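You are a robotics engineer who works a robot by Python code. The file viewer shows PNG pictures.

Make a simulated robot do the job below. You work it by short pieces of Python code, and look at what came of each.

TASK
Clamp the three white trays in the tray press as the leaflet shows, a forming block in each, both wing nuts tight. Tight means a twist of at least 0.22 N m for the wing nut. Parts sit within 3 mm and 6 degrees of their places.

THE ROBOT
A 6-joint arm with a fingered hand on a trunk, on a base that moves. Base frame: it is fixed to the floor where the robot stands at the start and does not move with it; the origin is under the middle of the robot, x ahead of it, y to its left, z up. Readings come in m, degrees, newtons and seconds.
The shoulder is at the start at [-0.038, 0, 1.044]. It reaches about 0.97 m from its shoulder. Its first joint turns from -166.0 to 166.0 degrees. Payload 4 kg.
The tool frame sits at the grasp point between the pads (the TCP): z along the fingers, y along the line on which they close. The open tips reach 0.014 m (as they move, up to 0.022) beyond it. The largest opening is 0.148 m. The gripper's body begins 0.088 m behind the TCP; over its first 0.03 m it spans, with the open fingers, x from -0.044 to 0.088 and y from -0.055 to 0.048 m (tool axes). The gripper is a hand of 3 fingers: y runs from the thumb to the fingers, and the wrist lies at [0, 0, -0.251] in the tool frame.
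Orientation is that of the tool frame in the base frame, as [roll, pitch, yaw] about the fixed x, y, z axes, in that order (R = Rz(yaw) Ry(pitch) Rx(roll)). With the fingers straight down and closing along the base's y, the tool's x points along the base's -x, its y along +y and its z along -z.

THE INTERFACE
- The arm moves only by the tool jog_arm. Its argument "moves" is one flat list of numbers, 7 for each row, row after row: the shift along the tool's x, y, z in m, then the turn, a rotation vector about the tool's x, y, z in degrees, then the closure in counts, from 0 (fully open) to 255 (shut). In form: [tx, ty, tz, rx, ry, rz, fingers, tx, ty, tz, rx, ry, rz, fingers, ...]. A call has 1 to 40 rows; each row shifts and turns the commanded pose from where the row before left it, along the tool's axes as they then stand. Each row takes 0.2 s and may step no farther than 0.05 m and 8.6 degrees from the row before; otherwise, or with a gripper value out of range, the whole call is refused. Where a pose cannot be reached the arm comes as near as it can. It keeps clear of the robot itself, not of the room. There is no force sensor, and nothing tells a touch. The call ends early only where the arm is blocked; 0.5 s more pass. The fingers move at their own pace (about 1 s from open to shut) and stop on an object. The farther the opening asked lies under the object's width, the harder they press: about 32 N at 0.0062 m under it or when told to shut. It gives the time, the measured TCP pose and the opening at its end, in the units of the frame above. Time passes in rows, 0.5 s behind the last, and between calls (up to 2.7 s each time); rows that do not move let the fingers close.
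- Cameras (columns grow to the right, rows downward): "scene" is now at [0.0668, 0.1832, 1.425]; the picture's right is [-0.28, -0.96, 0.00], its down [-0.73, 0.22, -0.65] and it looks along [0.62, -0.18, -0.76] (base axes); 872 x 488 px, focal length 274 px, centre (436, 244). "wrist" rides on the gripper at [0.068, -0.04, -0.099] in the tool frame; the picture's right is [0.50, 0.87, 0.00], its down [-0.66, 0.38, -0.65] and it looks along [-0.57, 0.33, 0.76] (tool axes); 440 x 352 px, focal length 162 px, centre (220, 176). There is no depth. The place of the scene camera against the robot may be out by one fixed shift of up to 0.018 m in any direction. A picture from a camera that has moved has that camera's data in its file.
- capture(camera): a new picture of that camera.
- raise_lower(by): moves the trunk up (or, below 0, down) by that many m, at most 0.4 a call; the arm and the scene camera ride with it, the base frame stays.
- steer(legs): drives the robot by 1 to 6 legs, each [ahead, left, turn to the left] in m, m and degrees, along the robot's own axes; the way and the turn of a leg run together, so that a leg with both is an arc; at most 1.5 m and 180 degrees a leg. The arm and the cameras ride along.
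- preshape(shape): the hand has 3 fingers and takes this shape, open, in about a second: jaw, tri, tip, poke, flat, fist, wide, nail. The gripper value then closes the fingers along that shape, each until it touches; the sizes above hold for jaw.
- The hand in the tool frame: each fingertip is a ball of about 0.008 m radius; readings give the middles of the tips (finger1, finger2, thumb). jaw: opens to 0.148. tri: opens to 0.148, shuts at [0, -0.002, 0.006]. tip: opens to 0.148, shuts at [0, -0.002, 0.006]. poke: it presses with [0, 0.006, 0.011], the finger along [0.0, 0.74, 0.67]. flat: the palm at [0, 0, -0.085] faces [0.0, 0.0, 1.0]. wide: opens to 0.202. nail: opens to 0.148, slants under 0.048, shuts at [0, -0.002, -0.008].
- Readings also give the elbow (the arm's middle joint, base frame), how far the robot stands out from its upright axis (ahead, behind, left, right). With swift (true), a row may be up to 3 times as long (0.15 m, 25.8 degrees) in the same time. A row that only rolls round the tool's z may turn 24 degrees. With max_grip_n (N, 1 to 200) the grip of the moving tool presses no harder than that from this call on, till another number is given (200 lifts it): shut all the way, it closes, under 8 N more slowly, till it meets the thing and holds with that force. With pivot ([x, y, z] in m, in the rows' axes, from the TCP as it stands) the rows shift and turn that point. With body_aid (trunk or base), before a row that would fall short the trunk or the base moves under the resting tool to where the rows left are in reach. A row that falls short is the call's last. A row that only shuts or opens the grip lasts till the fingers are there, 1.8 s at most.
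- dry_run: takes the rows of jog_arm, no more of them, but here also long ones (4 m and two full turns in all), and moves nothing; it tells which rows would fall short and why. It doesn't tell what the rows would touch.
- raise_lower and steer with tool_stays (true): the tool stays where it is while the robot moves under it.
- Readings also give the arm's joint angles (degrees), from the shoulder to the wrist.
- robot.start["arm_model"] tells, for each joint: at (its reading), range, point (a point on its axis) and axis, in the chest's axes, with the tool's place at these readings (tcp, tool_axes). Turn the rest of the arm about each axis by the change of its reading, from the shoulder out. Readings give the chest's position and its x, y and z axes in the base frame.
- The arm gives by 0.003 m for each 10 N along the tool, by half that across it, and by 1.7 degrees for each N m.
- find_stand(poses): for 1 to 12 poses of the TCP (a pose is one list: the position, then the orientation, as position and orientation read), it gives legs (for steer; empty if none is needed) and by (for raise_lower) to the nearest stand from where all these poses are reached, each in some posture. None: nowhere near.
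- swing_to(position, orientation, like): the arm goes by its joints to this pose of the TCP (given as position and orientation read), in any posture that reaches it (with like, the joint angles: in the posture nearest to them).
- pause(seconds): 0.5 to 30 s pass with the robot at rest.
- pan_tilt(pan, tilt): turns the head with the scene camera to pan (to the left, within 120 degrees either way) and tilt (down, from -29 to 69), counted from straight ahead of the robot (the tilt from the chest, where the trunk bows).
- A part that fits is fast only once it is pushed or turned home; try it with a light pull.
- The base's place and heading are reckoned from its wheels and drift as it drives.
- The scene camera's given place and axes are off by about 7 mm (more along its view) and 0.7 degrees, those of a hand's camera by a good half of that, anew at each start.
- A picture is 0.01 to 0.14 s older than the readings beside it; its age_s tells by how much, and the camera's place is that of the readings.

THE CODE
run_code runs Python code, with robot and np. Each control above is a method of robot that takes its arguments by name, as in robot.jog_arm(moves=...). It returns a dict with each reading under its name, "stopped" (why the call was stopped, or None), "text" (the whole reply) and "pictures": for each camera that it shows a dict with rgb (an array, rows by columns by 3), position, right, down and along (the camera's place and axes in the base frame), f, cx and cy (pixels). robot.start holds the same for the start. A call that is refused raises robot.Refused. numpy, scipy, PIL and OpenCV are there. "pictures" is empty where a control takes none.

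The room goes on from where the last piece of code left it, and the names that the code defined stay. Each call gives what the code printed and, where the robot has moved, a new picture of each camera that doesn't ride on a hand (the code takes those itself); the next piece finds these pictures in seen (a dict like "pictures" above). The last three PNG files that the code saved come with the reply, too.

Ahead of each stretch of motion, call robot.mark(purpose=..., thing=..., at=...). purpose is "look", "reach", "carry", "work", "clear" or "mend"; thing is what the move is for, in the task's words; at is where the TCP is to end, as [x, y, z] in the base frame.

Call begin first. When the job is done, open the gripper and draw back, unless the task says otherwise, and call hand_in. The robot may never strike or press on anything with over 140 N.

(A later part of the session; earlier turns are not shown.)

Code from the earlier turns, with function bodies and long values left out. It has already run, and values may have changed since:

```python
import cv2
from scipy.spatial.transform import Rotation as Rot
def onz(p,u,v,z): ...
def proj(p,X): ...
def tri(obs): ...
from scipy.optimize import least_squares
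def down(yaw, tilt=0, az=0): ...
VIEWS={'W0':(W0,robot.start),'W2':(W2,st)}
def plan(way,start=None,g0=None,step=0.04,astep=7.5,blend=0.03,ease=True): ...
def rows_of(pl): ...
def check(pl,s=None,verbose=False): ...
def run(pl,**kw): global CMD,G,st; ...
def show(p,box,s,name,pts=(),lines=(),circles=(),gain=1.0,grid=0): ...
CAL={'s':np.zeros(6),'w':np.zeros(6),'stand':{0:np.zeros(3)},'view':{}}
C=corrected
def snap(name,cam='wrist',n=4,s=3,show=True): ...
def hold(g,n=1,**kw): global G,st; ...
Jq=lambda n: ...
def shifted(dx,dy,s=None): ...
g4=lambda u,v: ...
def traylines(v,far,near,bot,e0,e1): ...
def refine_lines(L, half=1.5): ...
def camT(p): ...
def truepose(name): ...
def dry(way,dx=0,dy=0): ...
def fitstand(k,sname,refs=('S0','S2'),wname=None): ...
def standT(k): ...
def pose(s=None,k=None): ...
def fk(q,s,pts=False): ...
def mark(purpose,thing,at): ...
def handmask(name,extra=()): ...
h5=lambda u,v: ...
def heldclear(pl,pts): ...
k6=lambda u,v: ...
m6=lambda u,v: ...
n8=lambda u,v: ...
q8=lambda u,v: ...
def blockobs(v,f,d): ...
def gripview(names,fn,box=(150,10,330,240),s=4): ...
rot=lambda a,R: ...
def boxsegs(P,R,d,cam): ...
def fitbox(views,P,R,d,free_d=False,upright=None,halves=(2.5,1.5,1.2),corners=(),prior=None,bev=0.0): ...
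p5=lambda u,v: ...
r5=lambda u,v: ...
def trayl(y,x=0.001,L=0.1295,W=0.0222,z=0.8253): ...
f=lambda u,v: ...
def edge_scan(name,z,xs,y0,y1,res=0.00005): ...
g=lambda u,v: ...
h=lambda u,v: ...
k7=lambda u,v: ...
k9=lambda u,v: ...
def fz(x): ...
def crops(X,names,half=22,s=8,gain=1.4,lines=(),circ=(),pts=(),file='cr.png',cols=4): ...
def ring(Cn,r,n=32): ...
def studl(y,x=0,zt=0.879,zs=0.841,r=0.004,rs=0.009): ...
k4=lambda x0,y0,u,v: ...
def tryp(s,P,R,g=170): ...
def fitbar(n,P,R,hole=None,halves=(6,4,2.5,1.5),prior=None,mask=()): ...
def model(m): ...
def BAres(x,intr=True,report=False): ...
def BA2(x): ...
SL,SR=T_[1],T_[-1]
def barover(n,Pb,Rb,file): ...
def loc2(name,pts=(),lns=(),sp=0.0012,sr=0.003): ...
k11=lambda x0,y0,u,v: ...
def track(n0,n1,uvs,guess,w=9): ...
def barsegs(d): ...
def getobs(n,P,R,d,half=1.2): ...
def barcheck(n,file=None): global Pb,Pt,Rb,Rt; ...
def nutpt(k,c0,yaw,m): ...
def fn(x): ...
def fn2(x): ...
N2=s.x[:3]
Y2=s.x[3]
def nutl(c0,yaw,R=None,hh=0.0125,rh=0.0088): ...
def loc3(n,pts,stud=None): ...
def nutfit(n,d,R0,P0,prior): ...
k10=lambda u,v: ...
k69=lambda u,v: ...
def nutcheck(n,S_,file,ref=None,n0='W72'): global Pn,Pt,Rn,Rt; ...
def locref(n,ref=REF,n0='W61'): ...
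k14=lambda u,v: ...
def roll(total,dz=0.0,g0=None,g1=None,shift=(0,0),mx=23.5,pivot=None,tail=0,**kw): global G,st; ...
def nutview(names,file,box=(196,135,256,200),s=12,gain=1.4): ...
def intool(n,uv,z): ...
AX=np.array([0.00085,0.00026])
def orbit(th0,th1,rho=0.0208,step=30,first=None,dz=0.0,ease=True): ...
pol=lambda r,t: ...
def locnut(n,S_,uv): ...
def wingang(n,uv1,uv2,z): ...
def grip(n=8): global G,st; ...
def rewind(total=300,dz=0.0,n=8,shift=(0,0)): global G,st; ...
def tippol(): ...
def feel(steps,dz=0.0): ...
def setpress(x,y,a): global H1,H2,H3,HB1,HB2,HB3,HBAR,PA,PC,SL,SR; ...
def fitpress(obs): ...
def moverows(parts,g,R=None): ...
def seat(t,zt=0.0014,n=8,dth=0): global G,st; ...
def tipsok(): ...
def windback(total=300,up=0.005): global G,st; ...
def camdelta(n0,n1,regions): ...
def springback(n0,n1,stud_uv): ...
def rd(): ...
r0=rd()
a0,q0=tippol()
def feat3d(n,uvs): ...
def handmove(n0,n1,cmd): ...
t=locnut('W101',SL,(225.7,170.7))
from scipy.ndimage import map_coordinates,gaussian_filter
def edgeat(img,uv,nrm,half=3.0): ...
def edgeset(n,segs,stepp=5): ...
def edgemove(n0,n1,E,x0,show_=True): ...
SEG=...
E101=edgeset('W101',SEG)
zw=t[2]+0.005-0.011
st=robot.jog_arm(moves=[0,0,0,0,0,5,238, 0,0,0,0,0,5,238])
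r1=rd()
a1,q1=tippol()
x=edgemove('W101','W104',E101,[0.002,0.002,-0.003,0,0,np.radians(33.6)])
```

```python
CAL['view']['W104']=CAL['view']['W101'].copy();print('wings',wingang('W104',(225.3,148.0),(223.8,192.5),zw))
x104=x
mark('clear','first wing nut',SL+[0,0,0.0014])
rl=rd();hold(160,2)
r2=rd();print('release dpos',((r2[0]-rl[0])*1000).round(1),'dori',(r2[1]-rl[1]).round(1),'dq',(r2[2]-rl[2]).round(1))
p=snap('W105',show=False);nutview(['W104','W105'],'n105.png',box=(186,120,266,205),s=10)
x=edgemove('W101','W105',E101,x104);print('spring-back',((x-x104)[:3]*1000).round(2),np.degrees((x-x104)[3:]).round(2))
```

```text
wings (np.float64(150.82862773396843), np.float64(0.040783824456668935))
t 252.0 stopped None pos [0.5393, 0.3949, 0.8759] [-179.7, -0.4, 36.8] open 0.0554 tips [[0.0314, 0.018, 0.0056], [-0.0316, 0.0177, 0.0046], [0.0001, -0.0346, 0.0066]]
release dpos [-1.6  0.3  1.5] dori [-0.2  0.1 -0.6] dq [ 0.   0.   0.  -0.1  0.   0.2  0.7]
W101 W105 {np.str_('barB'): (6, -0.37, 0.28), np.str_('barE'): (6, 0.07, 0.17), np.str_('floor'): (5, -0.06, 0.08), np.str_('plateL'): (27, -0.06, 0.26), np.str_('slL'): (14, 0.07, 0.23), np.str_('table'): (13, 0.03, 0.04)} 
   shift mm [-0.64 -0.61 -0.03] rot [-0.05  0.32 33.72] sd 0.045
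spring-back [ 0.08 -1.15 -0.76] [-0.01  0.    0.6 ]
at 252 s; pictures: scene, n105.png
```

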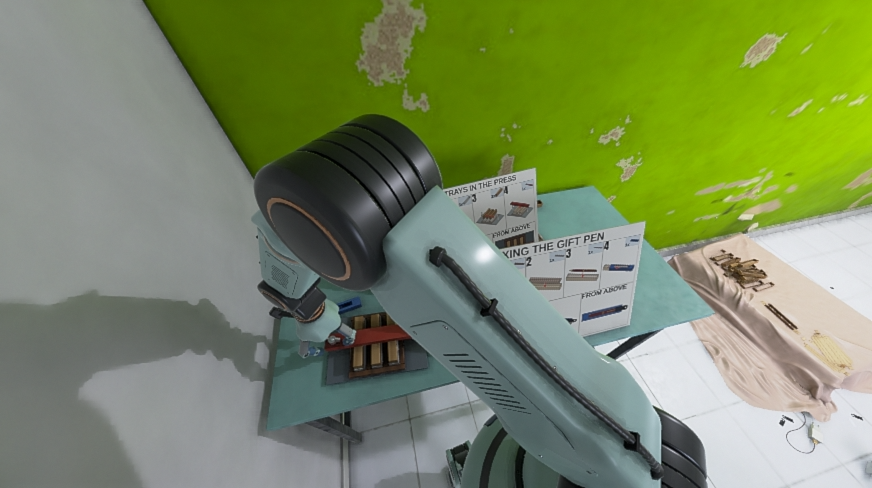

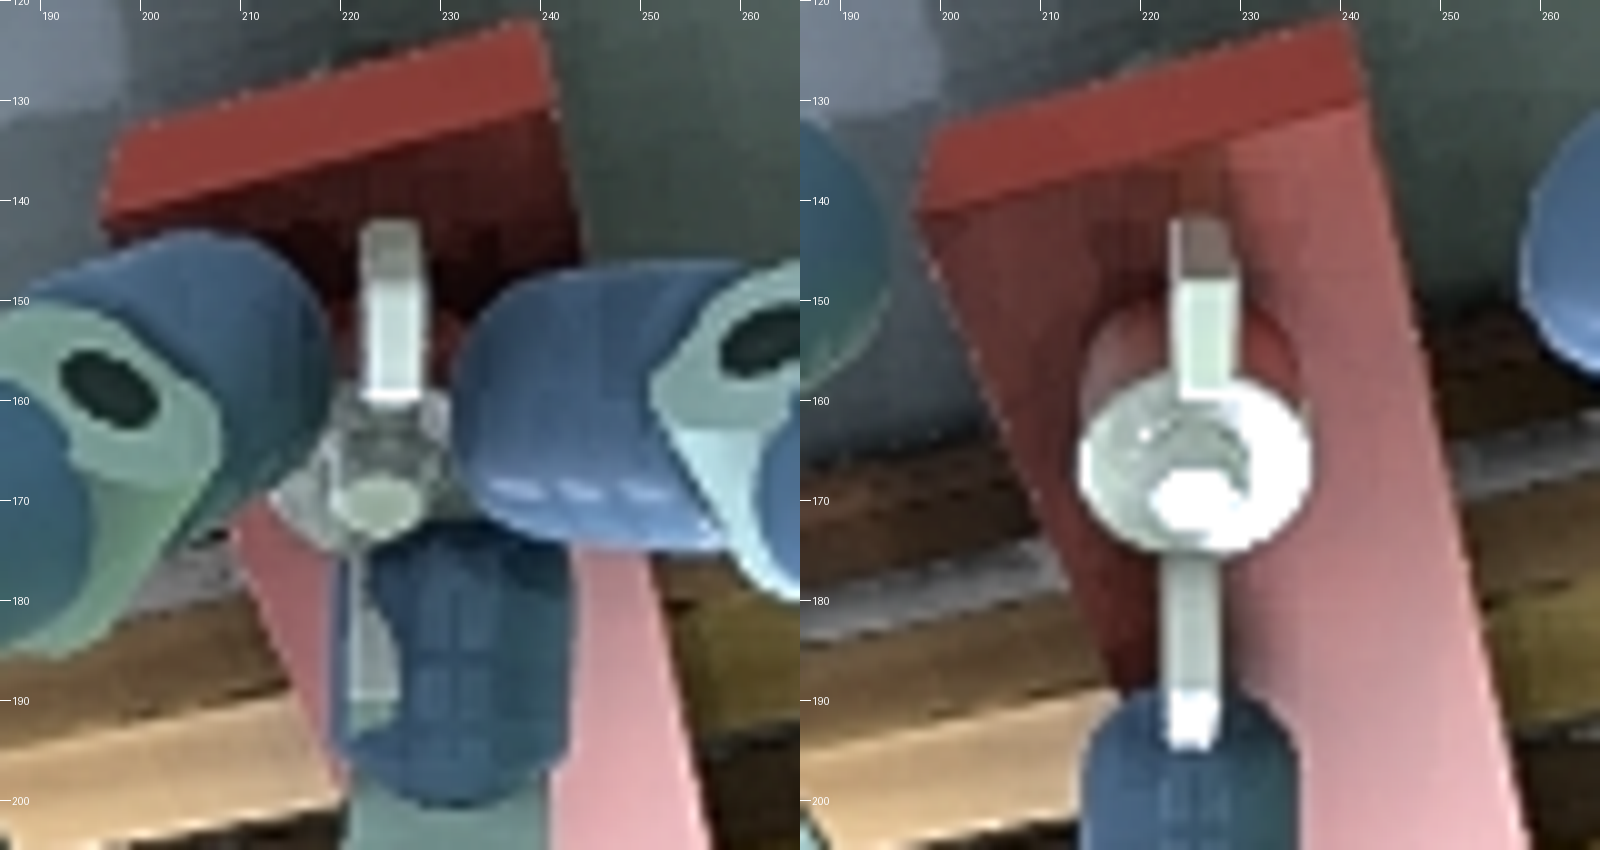

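```python
print(N2,Y2)
P0,R0=pose()
Rn=down(Y2-180)
way=[(P0+[0,0,0.04],R0,165),([0.54,0.33,1.00],down(10),170),([0.58,0.17,1.125],down(-20),175),([0.655,-0.05,1.135],down(-55),180),([0.665,-0.29,1.12],Rn,180),([0.645,-0.308,0.98],Rn,180),([N2[0],N2[1],0.865],Rn,180)]
pl=plan(way,step=0.045,astep=8,blend=0.04);qs=check(pl,verbose=True)
rows=rows_of(pl);print(len(rows)//7);print(robot.dry_run(moves=rows[:280])['text'][:600])
```

```text
[ 0.6357 -0.3062  0.8103] 91.37756885946693
[0.54  0.399 0.9  ] [-44.  41.   0. 101.  -4.  34. 101.] 0.0 ('f2t', 0.224)
[0.54  0.385 0.931] [-43.  36.   0. 103.  -4.  37. 105.] 0.0 ('f2t', 0.225)
[0.54  0.366 0.956] [-42.  32.   0. 106.  -4.  39. 111.] 0.0 ('f1', 0.21)
[0.54  0.345 0.981] [-40.  28.   0. 108.  -4.  41. 117.] 0.0 ('f1', 0.195)
[0.543 0.32  1.006] [-38.  24.   0. 110.  -4.  43. 122.] 0.0 ('f1', 0.18)
[0.55  0.288 1.033] [-34.  20.   0. 111.  -3.  46. 124.] 0.0 ('f1', 0.165)
[0.559 0.254 1.059] [-30.  16.   0. 112.  -3.  49. 126.] 0.0 ('f1t', 0.156)
[0.568 0.22  1.086] [-25.  12.   0. 112.  -2.  52. 127.] 0.0 ('f1t', 0.153)
[0.576 0.185 1.111] [-21.  10.   0. 111.  -2.  56. 129.] 0.0 ('f1t', 0.128)
[0.588 0.147 1.125] [-15.   9.   0. 109.  -1.  58. 130.] 0.0 ('f1t', 0.102)
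[0.602 0.106 1.128] [ -9.   9.   0. 108.  -1.  59. 130.] 0.0 ('f2t', 0.08)
[0.616 0.064 1.13 ] [ -3.  10.   0. 106.  -0.  60. 131.] 0.0 ('f2t', 0.061)
[0.63  0.023 1.132] [  2.  12.   0. 103.   0.  61. 132.] 0.0 ('f2t', 0.062)
[ 0.644 -0.019  1.134] [  7.  14.   0. 100.   1.  62. 133.] 0.0 ('f2t', 0.075)
[ 0.654 -0.062  1.134] [ 12.  17.   0.  96.   1.  63. 134.] 0.0 ('f2t', 0.084)
[ 0.657 -0.105  1.132] [ 17.  19.   0.  93.   1.  64. 135.] 0.0 ('f2t', 0.088)
[ 0.659 -0.149  1.129] [ 22.  21.   0.  90.   2.  65. 137.] 0.0 ('f2t', 0.091)
[ 0.661 -0.193  1.126] [ 26.  24.   0.  86.   2.  66. 139.] 0.0 ('f2t', 0.095)
[ 0.663 -0.237  1.123] [ 30.  28.   0.  80.   2.  68. 141.] 0.0 ('f2t', 0.099)
[ 0.663 -0.275  1.114] [ 33.  32.   0.  76.   2.  69. 144.] 0.0 ('f2t', 0.099)
[ 0.66  -0.294  1.085] [ 35.  34.   0.  76.   3.  66. 143.] 0.0 ('f2t', 0.088)
[ 0.654 -0.3    1.042] [ 36.  37.   0.  80.   3.  60. 142.] 0.0 ('f2', 0.071)
[ 0.648 -0.305  0.999] [ 36.  40.   0.  82.   3.  55. 141.] 0.0 ('palm', 0.061)
[ 0.643 -0.307  0.955] [ 37.  43.   0.  84.   3.  50. 140.] 0.0 ('palm', 0.049)
[ 0.639 -0.307  0.911] [ 37.  47.   0.  85.   3.  45. 140.] 0.0 ('palm', 0.054)
[ 0.637 -0.306  0.878] [ 37.  50.   0.  86.   4.  41. 140.] 0.0 ('tht', 0.048)
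[ 0.636 -0.306  0.865] [ 37.  51.   0.  86.   4.  40. 140.] 0.0 ('tht', 0.045)
rows 27 ik err 0.0 leaflet clearance ('tht', 0.045, array([ 0.636, -0.306,  0.865])) q end [ 37.  51.   0.  86.   4.  40. 140.]
27
every row is in reach
fingertips at the last pose, as now bent (base frame): [[0.617, -0.341, 0.86], [0.616, -0.279, 0.861], [0.669, -0.309, 0.86]]
at 252 s; pictures: scene
```

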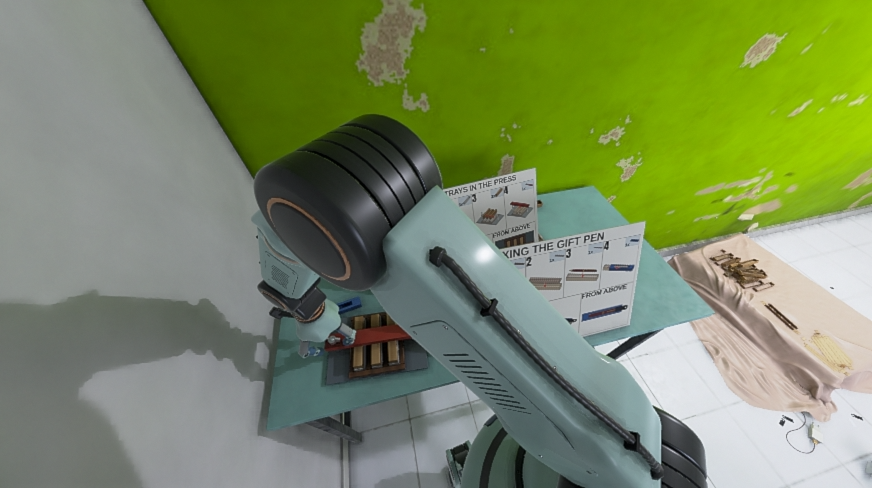

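```python
mark('reach','second wing nut',[N2[0],N2[1],0.814])
run(pl)
p=snap('W106')
c0=N2.copy()
print(crops(N2,['W106'],half=30,s=14,lines=nutl(N2,Y2,hh=0.011),file='c106.png',cols=1), crops(N2,['W106'],half=30,s=14,file='c106b.png',cols=1))
```

```text
t 257.9 pos [ 0.6349 -0.3051  0.8656] ori [179.8, 0.0, -88.7] err mm [-0.8  1.1  0.6] deg [-0.   0.2 -0.1] open 0.0444 tips [[0.0261, 0.0151, 0.006], [-0.0259, 0.015, 0.0059], [0.0002, -0.0306, 0.006]] q [36.3, 51.1, 0.0, 85.7, 3.4, 40.2, 140.1]
[('W106', 196, 104)] [('W106', 196, 104)]
at 258 s; pictures: scene, W106.png, c106.png, c106b.png
```

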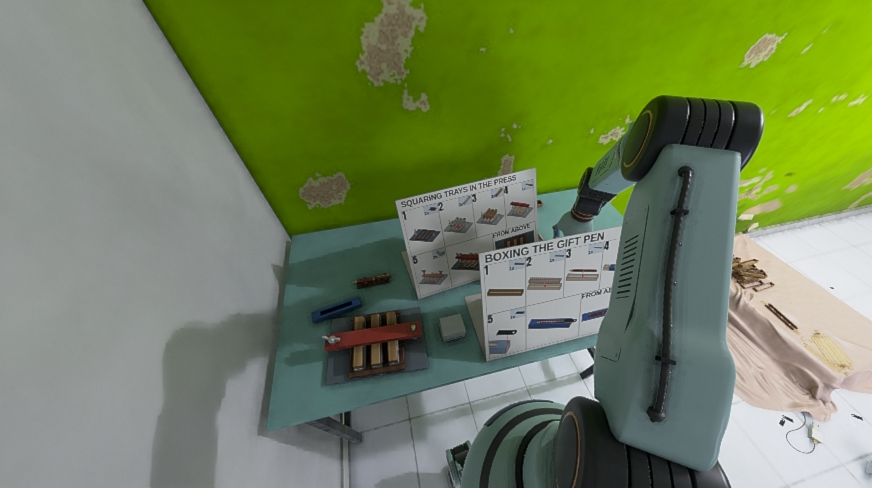

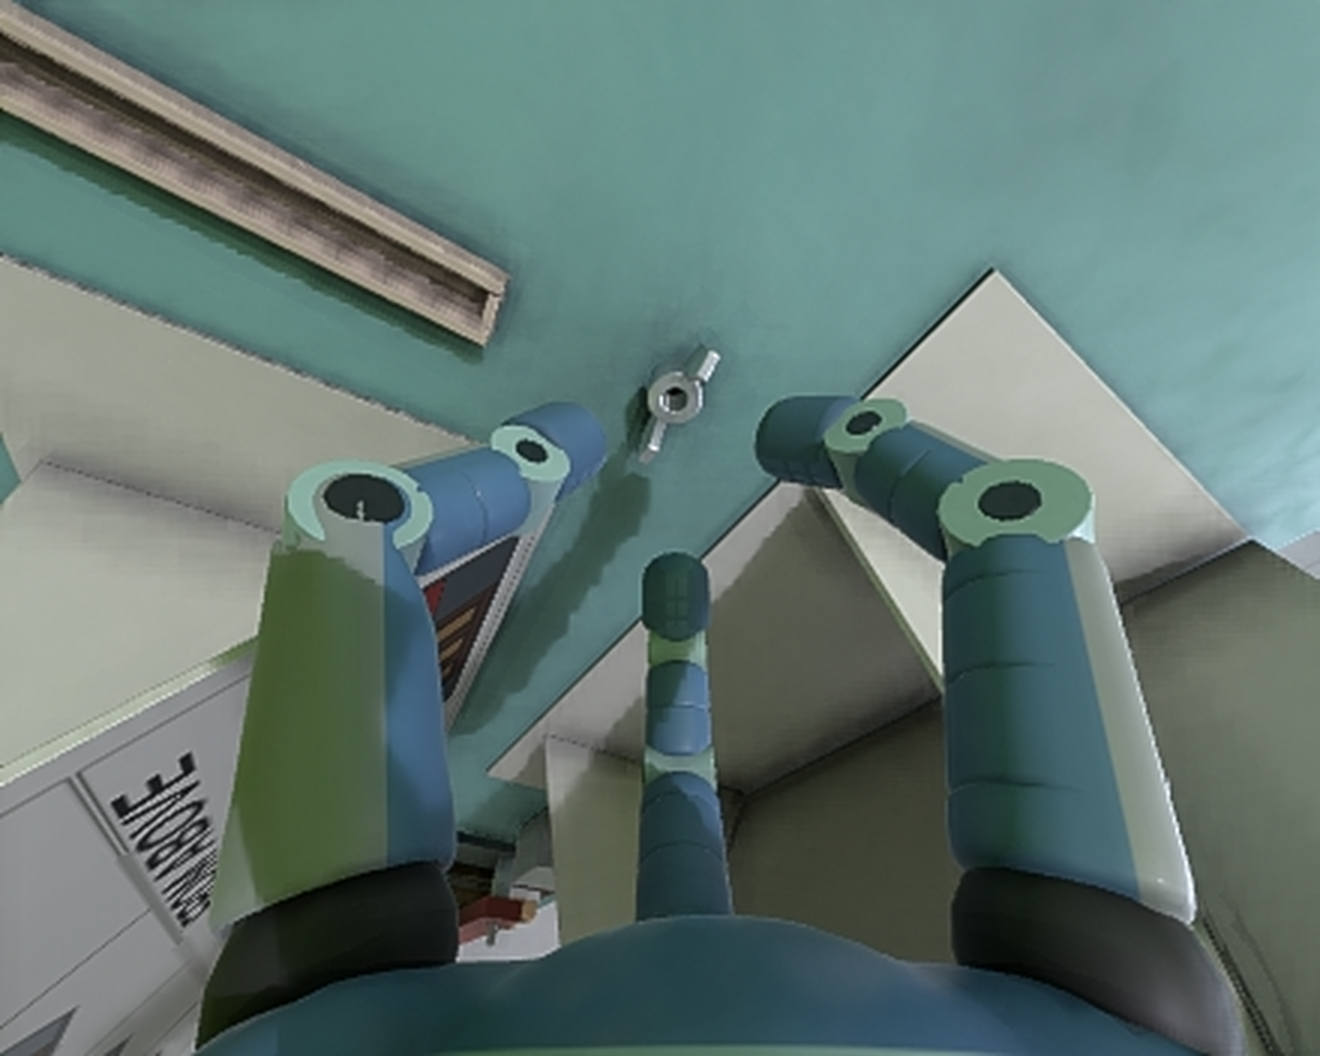

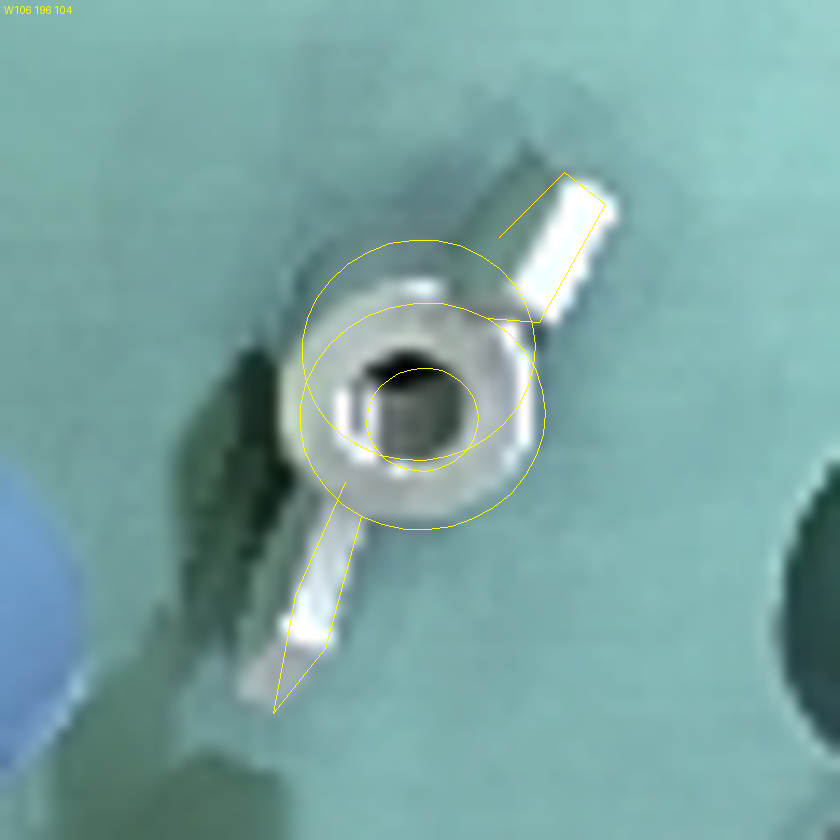

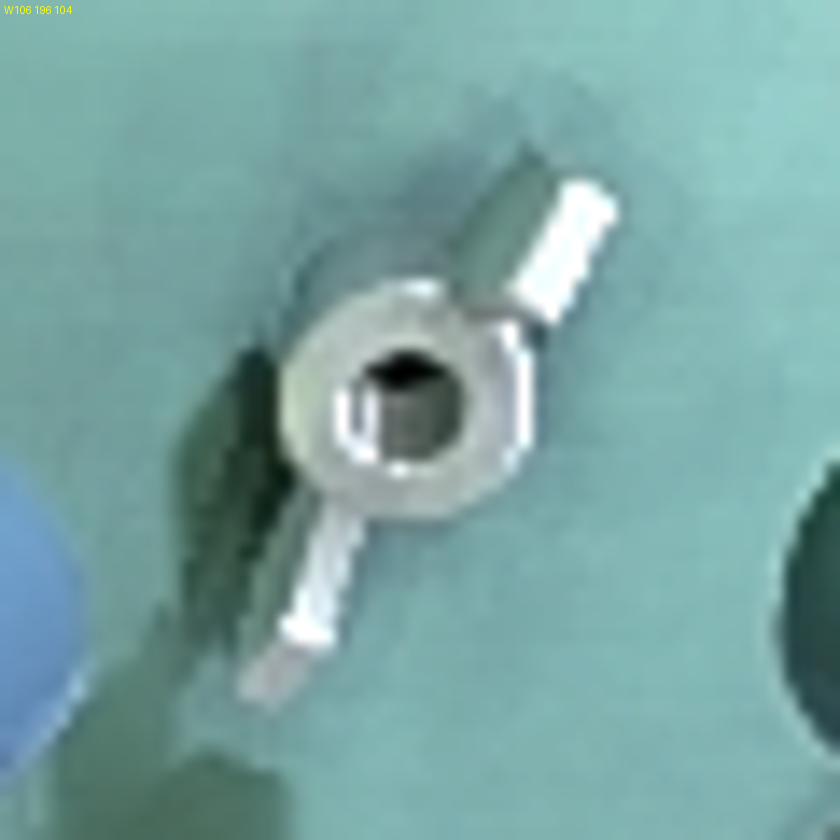

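```python
Pt,Rt=truepose('W106');print(Pt,pose()[0])
X=onz(C('W106'),225.07,132.7,0.8098);tN=Rt.T@(X-Pt);print(X,tN*1000)
print(wingang('W106',(238.7,117.9),(214.2,153.6),tN[2]-0.010))
p=snap('S106','scene',n=8,show=False)
show(C('S106'),(392,160,548,305),8,'leaf106.png',gain=1.0);show(C('S106'),(300,270,470,395),8,'press106.png',gain=1.5);print()
```

```text
[ 0.6356 -0.3019  0.8662] [ 0.6349 -0.3051  0.8656]
[ 0.6373 -0.3066  0.8098] [ 4.6723 -1.6597 56.402 ]
(np.float64(1.49846591651636), np.float64(0.04338435088486407))
at 258 s; pictures: leaf106.png, press106.png
```

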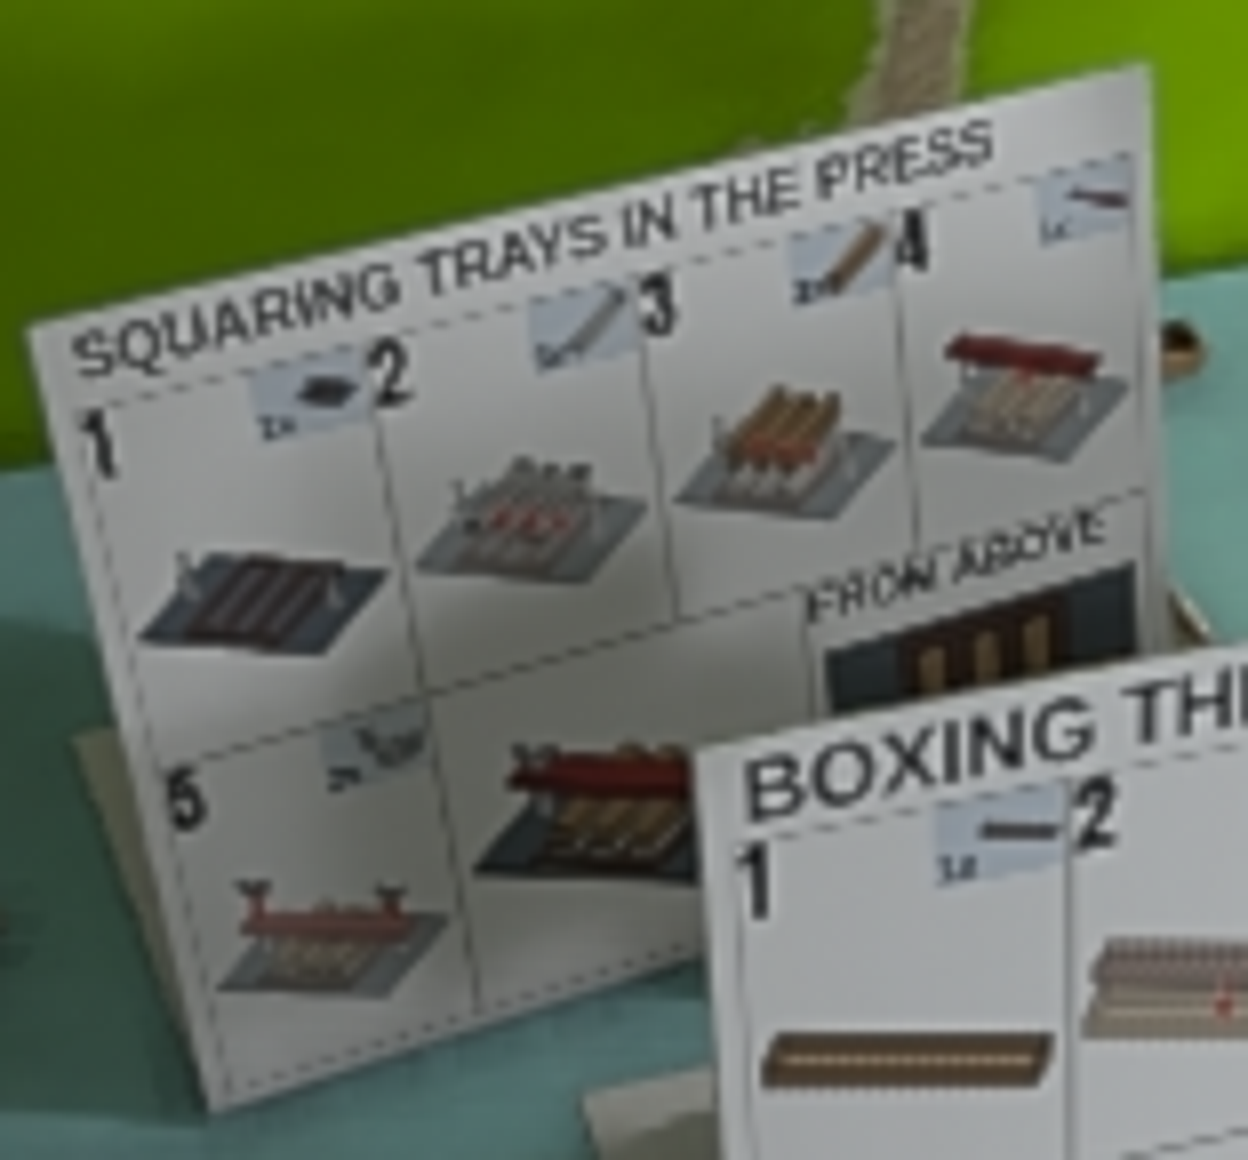

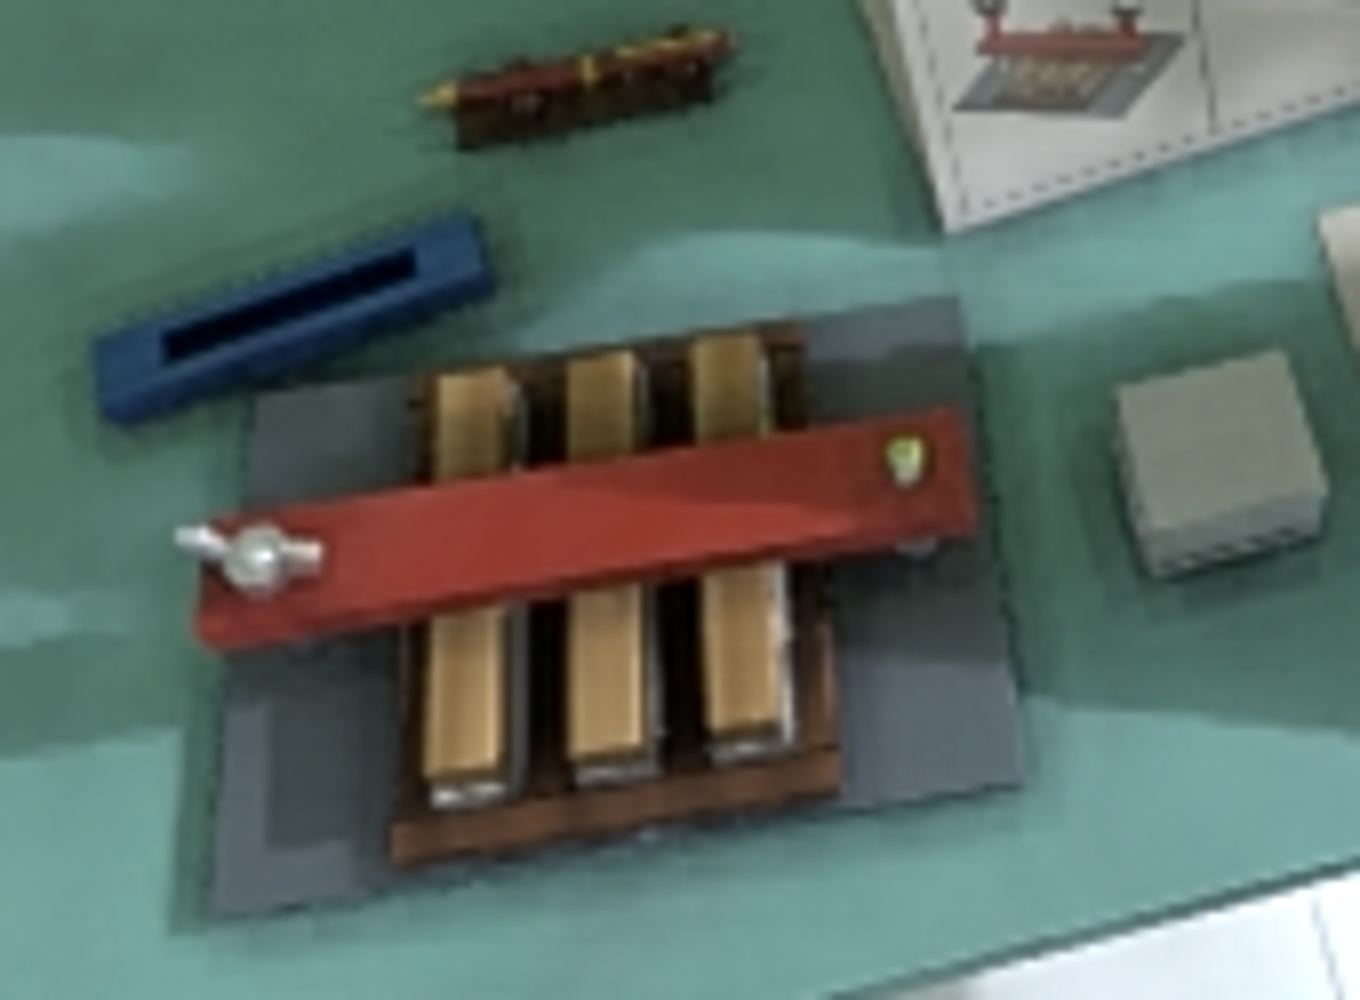

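```python
P0,R0=pose()
d=np.array([tN[0]-0.0007,tN[1]+0.0008,0.0513])
way=[(P0+R0@np.array([d[0],d[1],0.028]),R0,185),(P0+R0@d,R0,188)]
pl=plan(way,step=0.022,blend=0.008);check(pl);run(pl)
p=snap('W107',show=False);nutview(['W107'],'n107.png',box=(186,120,266,205),s=10)
```

```text
rows 4 ik err 0.0 leaflet clearance ('f2t', 0.034, array([ 0.636, -0.309,  0.814])) q end [ 37.  57.   0.  83.   4.  37. 140.]
t 259.0 pos [ 0.6344 -0.3097  0.8154] ori [179.8, 0.0, -88.7] err mm [-1.3 -0.6  1.1] deg [-0.  0. -0.] open 0.0393 tips [[0.0242, 0.0143, 0.0065], [-0.0241, 0.0138, 0.0064], [0.0, -0.028, 0.0065]] q [36.6, 57.2, 0.0, 82.8, 3.7, 36.9, 139.6]
at 259 s; pictures: scene, n107.png
```

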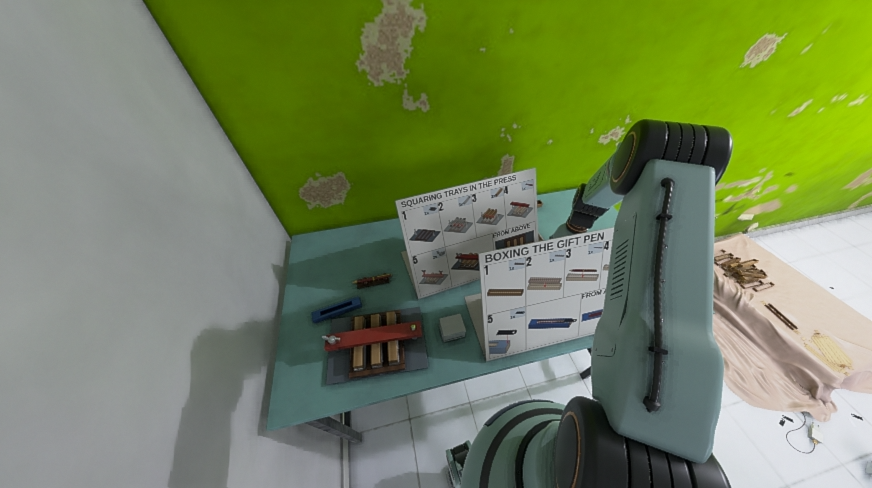

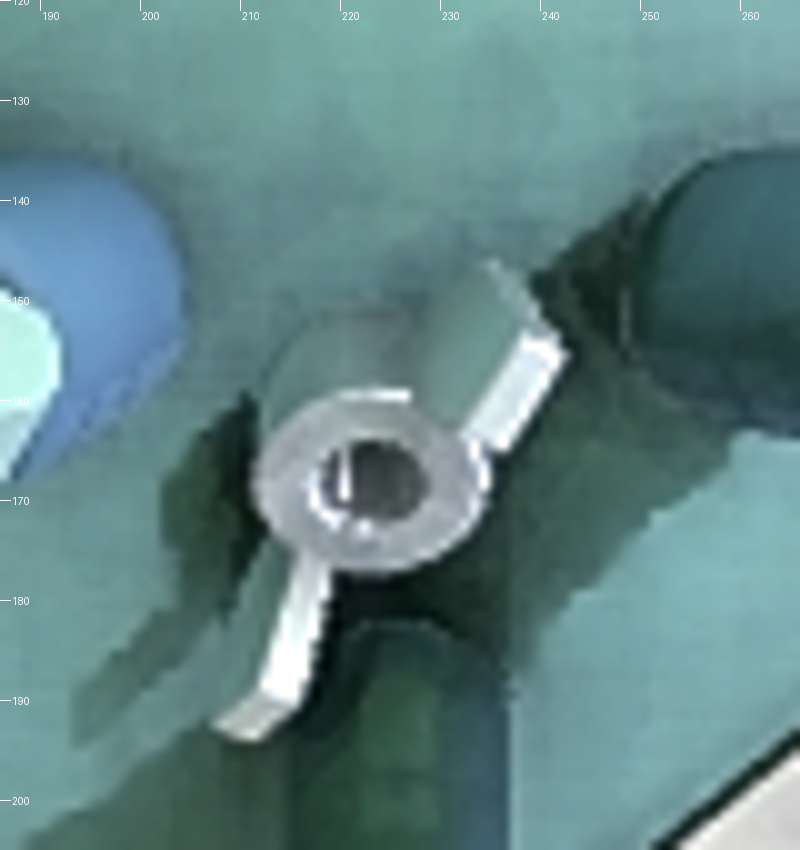

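```python
uv=(223.1,168.2)
for z in(0.003,0.0045,0.006):print(z,intool('W107',uv,z)*1000, np.linalg.norm(intool('W107',(211.1,168.5),z)-intool('W107',(235.2,168.5),z))*1000)
print('W106 dia',np.linalg.norm(intool('W106',(196+277/14,132.7),0.0564)-intool('W106',(196+537/14,132.7),0.0564))*1000)
print(truepose('W107')[0],pose()[0])
print(tri([(C('W106'),225.07,132.7),(C('W107'),*uv)]))
```

```text
0.003 [ 0.5131 -2.1919  3.    ] 18.519438110773315
0.0045 [-0.4921 -1.5845  4.5   ] 18.802012395179023
0.006 [-1.4973 -0.977   6.    ] 19.08458667958472
W106 dia 18.61687815093787
[ 0.6345 -0.3064  0.8152] [ 0.6344 -0.3097  0.8154]
(array([ 0.6388, -0.3095,  0.8165]), [array([0.4, 0. ]), array([-0.5, -0. ])])
at 259 s; pictures: none, as the robot has not moved
```

```python
st=robot.jog_arm(moves=[-0.0014,-0.0006,0,0,0,0,200]+[0,0,0,0,0,0,238]*4,max_grip_n=4);G=238
print(st['clock'],st['stopped'],pose()[0],st['fingertips'],st['opening']);tipsok()
p=snap('W108',show=False);nutview(['W107','W108'],'n108.png',box=(186,120,266,205),s=10)
```

```text
261.3 None [ 0.6363 -0.3091  0.8138] [[0.0127, 0.0068, 0.0056], [-0.012, 0.0067, 0.0053], [-0.0004, -0.0174, 0.0062]] 0.0182
tips [ 28. 151. 269.] [14.4 13.7 17.4] ok
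at 261 s; pictures: scene, n108.png
```

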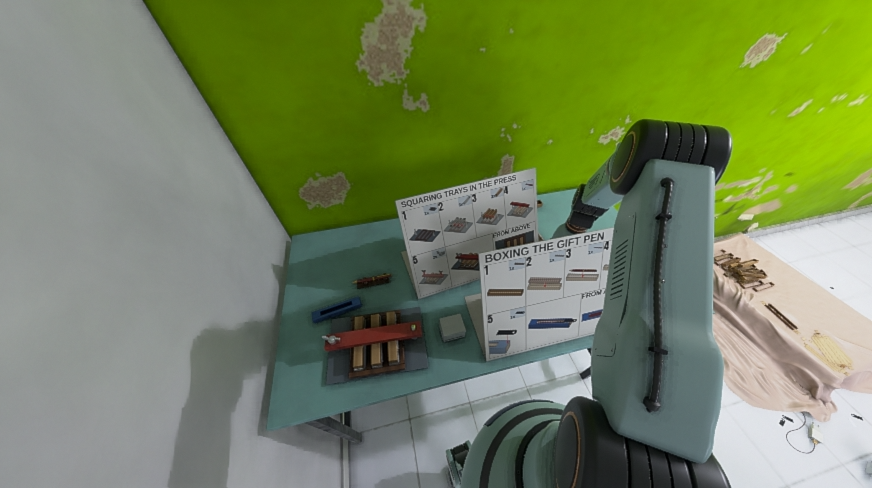

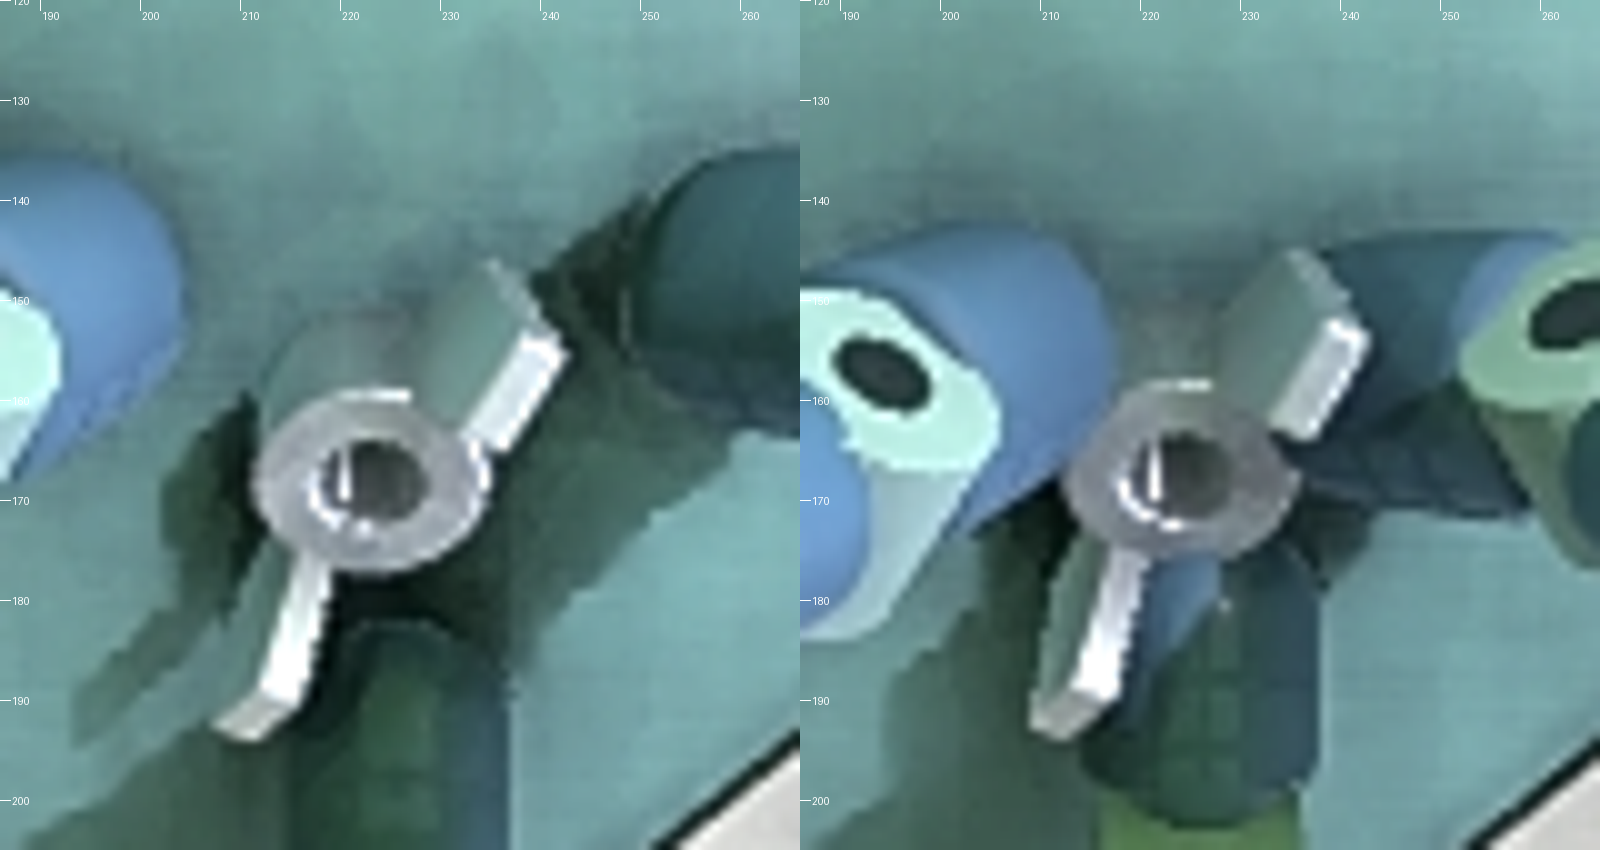

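```python
tH=intool('W108',(224.0,167.0),0.0045);print('hub top in tool',tH*1000)
P0,R0=pose()
YA=255.0
way=[(P0+[0.001,0,0.04],R0,238),([0.646,-0.309,0.98],R0,238),([0.662,-0.296,1.10],down(-72),238),([0.664,-0.2,1.135],down(-35),238),([0.655,-0.05,1.14],down(25),238),([0.585,0.15,1.135],down(115),238),([0.53,0.205,1.04],down(175),238),([SR[0],SR[1],0.95],down(222),238),([SR[0],SR[1],0.905],down(YA),238)]
pl=plan(way,step=0.045,astep=18,blend=0.035);qs=check(pl,verbose=True)
rows=rows_of(pl);A_=np.array(rows).reshape(-1,7);print(np.linalg.norm(A_[:,:3],axis=1).round(3),np.linalg.norm(A_[:,3:6],axis=1).round(1));print(robot.dry_run(moves=rows[:280])['text'][:600])
```

```text
hub top in tool [ 0.8712 -1.5751  4.5   ]
[ 0.637 -0.309  0.839] [ 37.  54.   0.  84.   4.  38. 140.] 0.0 ('f2t', 0.046)
[ 0.639 -0.309  0.884] [ 37.  50.   0.  85.   3.  43. 140.] 0.0 ('th', 0.054)
[ 0.643 -0.309  0.929] [ 37.  45.   0.  84.   3.  47. 140.] 0.0 ('palm', 0.051)
[ 0.646 -0.308  0.974] [ 37.  42.   0.  83.   3.  52. 141.] 0.0 ('palm', 0.054)
[ 0.651 -0.305  1.019] [ 36.  38.   0.  81.   3.  58. 136.] 0.0 ('f2', 0.067)
[ 0.657 -0.3    1.064] [ 36.  36.   0.  78.   3.  63. 131.] 0.0 ('f2', 0.077)
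[ 0.662 -0.283  1.099] [ 34.  33.   0.  77.   2.  67. 124.] 0.0 ('f2t', 0.095)
[ 0.663 -0.245  1.119] [ 31.  29.   0.  80.   2.  68. 111.] 0.0 ('f2t', 0.102)
[ 0.663 -0.202  1.131] [27. 25.  0. 84.  2. 68. 99.] 0.0 ('f2t', 0.107)
[ 0.661 -0.157  1.136] [23. 22.  0. 88.  2. 66. 85.] 0.0 ('f2t', 0.107)
[ 0.659 -0.112  1.138] [18. 19.  0. 92.  1. 65. 72.] 0.0 ('f2t', 0.106)
[ 0.655 -0.067  1.139] [13. 17.  0. 95.  1. 64. 59.] 0.0 ('f2t', 0.104)
[ 0.646 -0.025  1.139] [ 8. 14.  0. 99.  1. 63. 46.] 0.0 ('tht', 0.095)
[0.632 0.016 1.138] [  3.  12.   0. 102.   0.  62.  33.] 0.0 ('tht', 0.081)
[0.618 0.056 1.137] [ -2.  10.   0. 105.  -0.  61.  20.] 0.0 ('tht', 0.073)
[0.604 0.096 1.136] [ -8.   9.   0. 107.  -1.  60.   8.] 0.0 ('tht', 0.083)
[0.59  0.135 1.133] [-13.   8.   0. 109.  -1.  59.  -5.] 0.0 ('tht', 0.103)
[0.574 0.161 1.116] [-17.   8.   0. 112.  -1.  56. -19.] 0.0 ('tht', 0.114)
[0.557 0.178 1.087] [-20.   9.   0. 116.  -2.  51. -33.] 0.0 ('th', 0.109)
[0.541 0.194 1.058] [-23.  10.   0. 120.  -2.  46. -48.] 0.0 ('th', 0.109)
[0.529 0.204 1.027] [-25.  13.   0. 123.  -3.  40. -64.] 0.0 ('th', 0.112)
[0.522 0.204 0.993] [-26.  16.   0. 126.  -3.  34. -81.] 0.0 ('th', 0.113)
[0.518 0.204 0.959] [-26.  20.   0. 128.  -4.  29. -99.] 0.0 ('cam', 0.082)
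[0.516 0.204 0.931] [ -26.   24.    0.  128.   -4.   24. -116.] 0.0 ('cam', 0.061)
[0.516 0.204 0.912] [ -26.   27.    0.  128.   -5.   21. -129.] 0.0 ('cam', 0.059)
[0.516 0.204 0.905] [ -26.   28.    0.  128.   -5.   20. -134.] 0.0 ('cam', 0.061)
rows 26 ik err 0.0 leaflet clearance ('f2t', 0.046, array([ 0.637, -0.309,  0.839])) q end [ -26.   28.    0.  128.   -5.   20. -134.]
[0.025 0.045 0.045 0.045 0.045 0.045 0.039 0.042 0.045 0.045 0.045 0.045
 0.043 0.043 0.043 0.043 0.041 0.035 0.037 0.037 0.035 0.035 0.034 0.028
 0.019 0.007] [ 0.   0.   0.   0.   5.5  6.2  8.2 16.4 16.4 18.  18.1 18.1 18.1 18.1
 18.1 18.1 18.1 18.1 18.1 18.1 18.1 18.1 18.1 18.1 13.6  5.4]
every row is in reach
fingertips at the last pose, as now bent (base frame): [[0.504, 0.19, 0.9], [0.51, 0.214, 0.9], [0.531, 0.196, 0.899]]
at 261 s; pictures: scene
```

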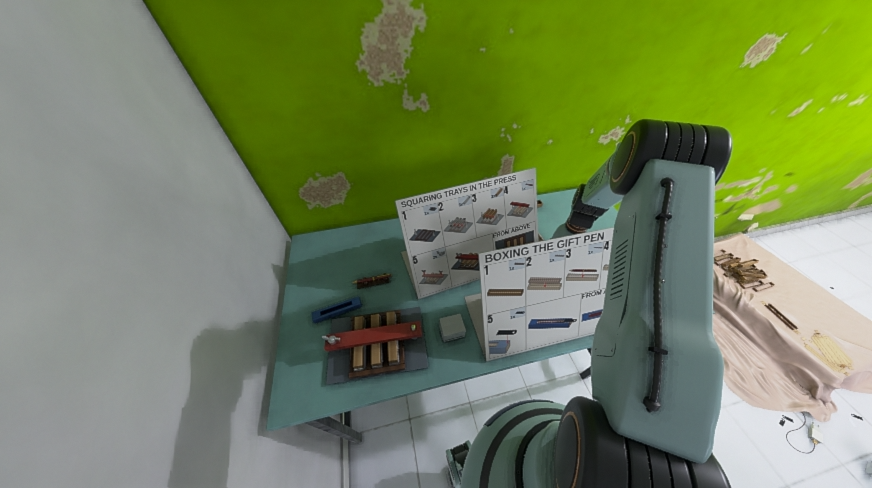

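```python
print([ (y_,tryp(st,[SR[0],SR[1],0.876],down(y_),160)[2][:2]) for y_ in range(-90,270,30)])
mark('carry','second wing nut',SR+[0,0,0.0045])
run(pl,swift=True);tipsok()
p=snap('W109');nutview(['W109'],'n109.png',box=(186,115,266,200),s=10)
```

```text
[(-90, ('cam', 0.079)), (-60, ('cam', 0.091)), (-30, ('cam', 0.088)), (0, ('f1t', 0.089)), (30, ('f1t', 0.09)), (60, ('f1t', 0.101)), (90, ('f2t', 0.098)), (120, ('f2t', 0.089)), (150, ('f2t', 0.09)), (180, ('f2t', 0.101)), (210, ('cam', 0.071)), (240, ('cam', 0.057))]
t 267.1 pos [0.515  0.2051 0.9046] ori [-179.7, -0.2, -104.6] err mm [-0.6  1.3 -0.4] deg [-0.27 -0.24  0.38] open 0.0173 tips [[0.0121, 0.0059, 0.0054], [-0.0125, 0.0067, 0.0043], [-0.0004, -0.0174, 0.0062]] q [-25.8, 28.0, 0.0, 128.1, -6.1, 20.4, -133.6]
tips [ 26. 152. 269.] [13.5 14.2 17.4] ok
at 267 s; pictures: scene, W109.png, n109.png
```

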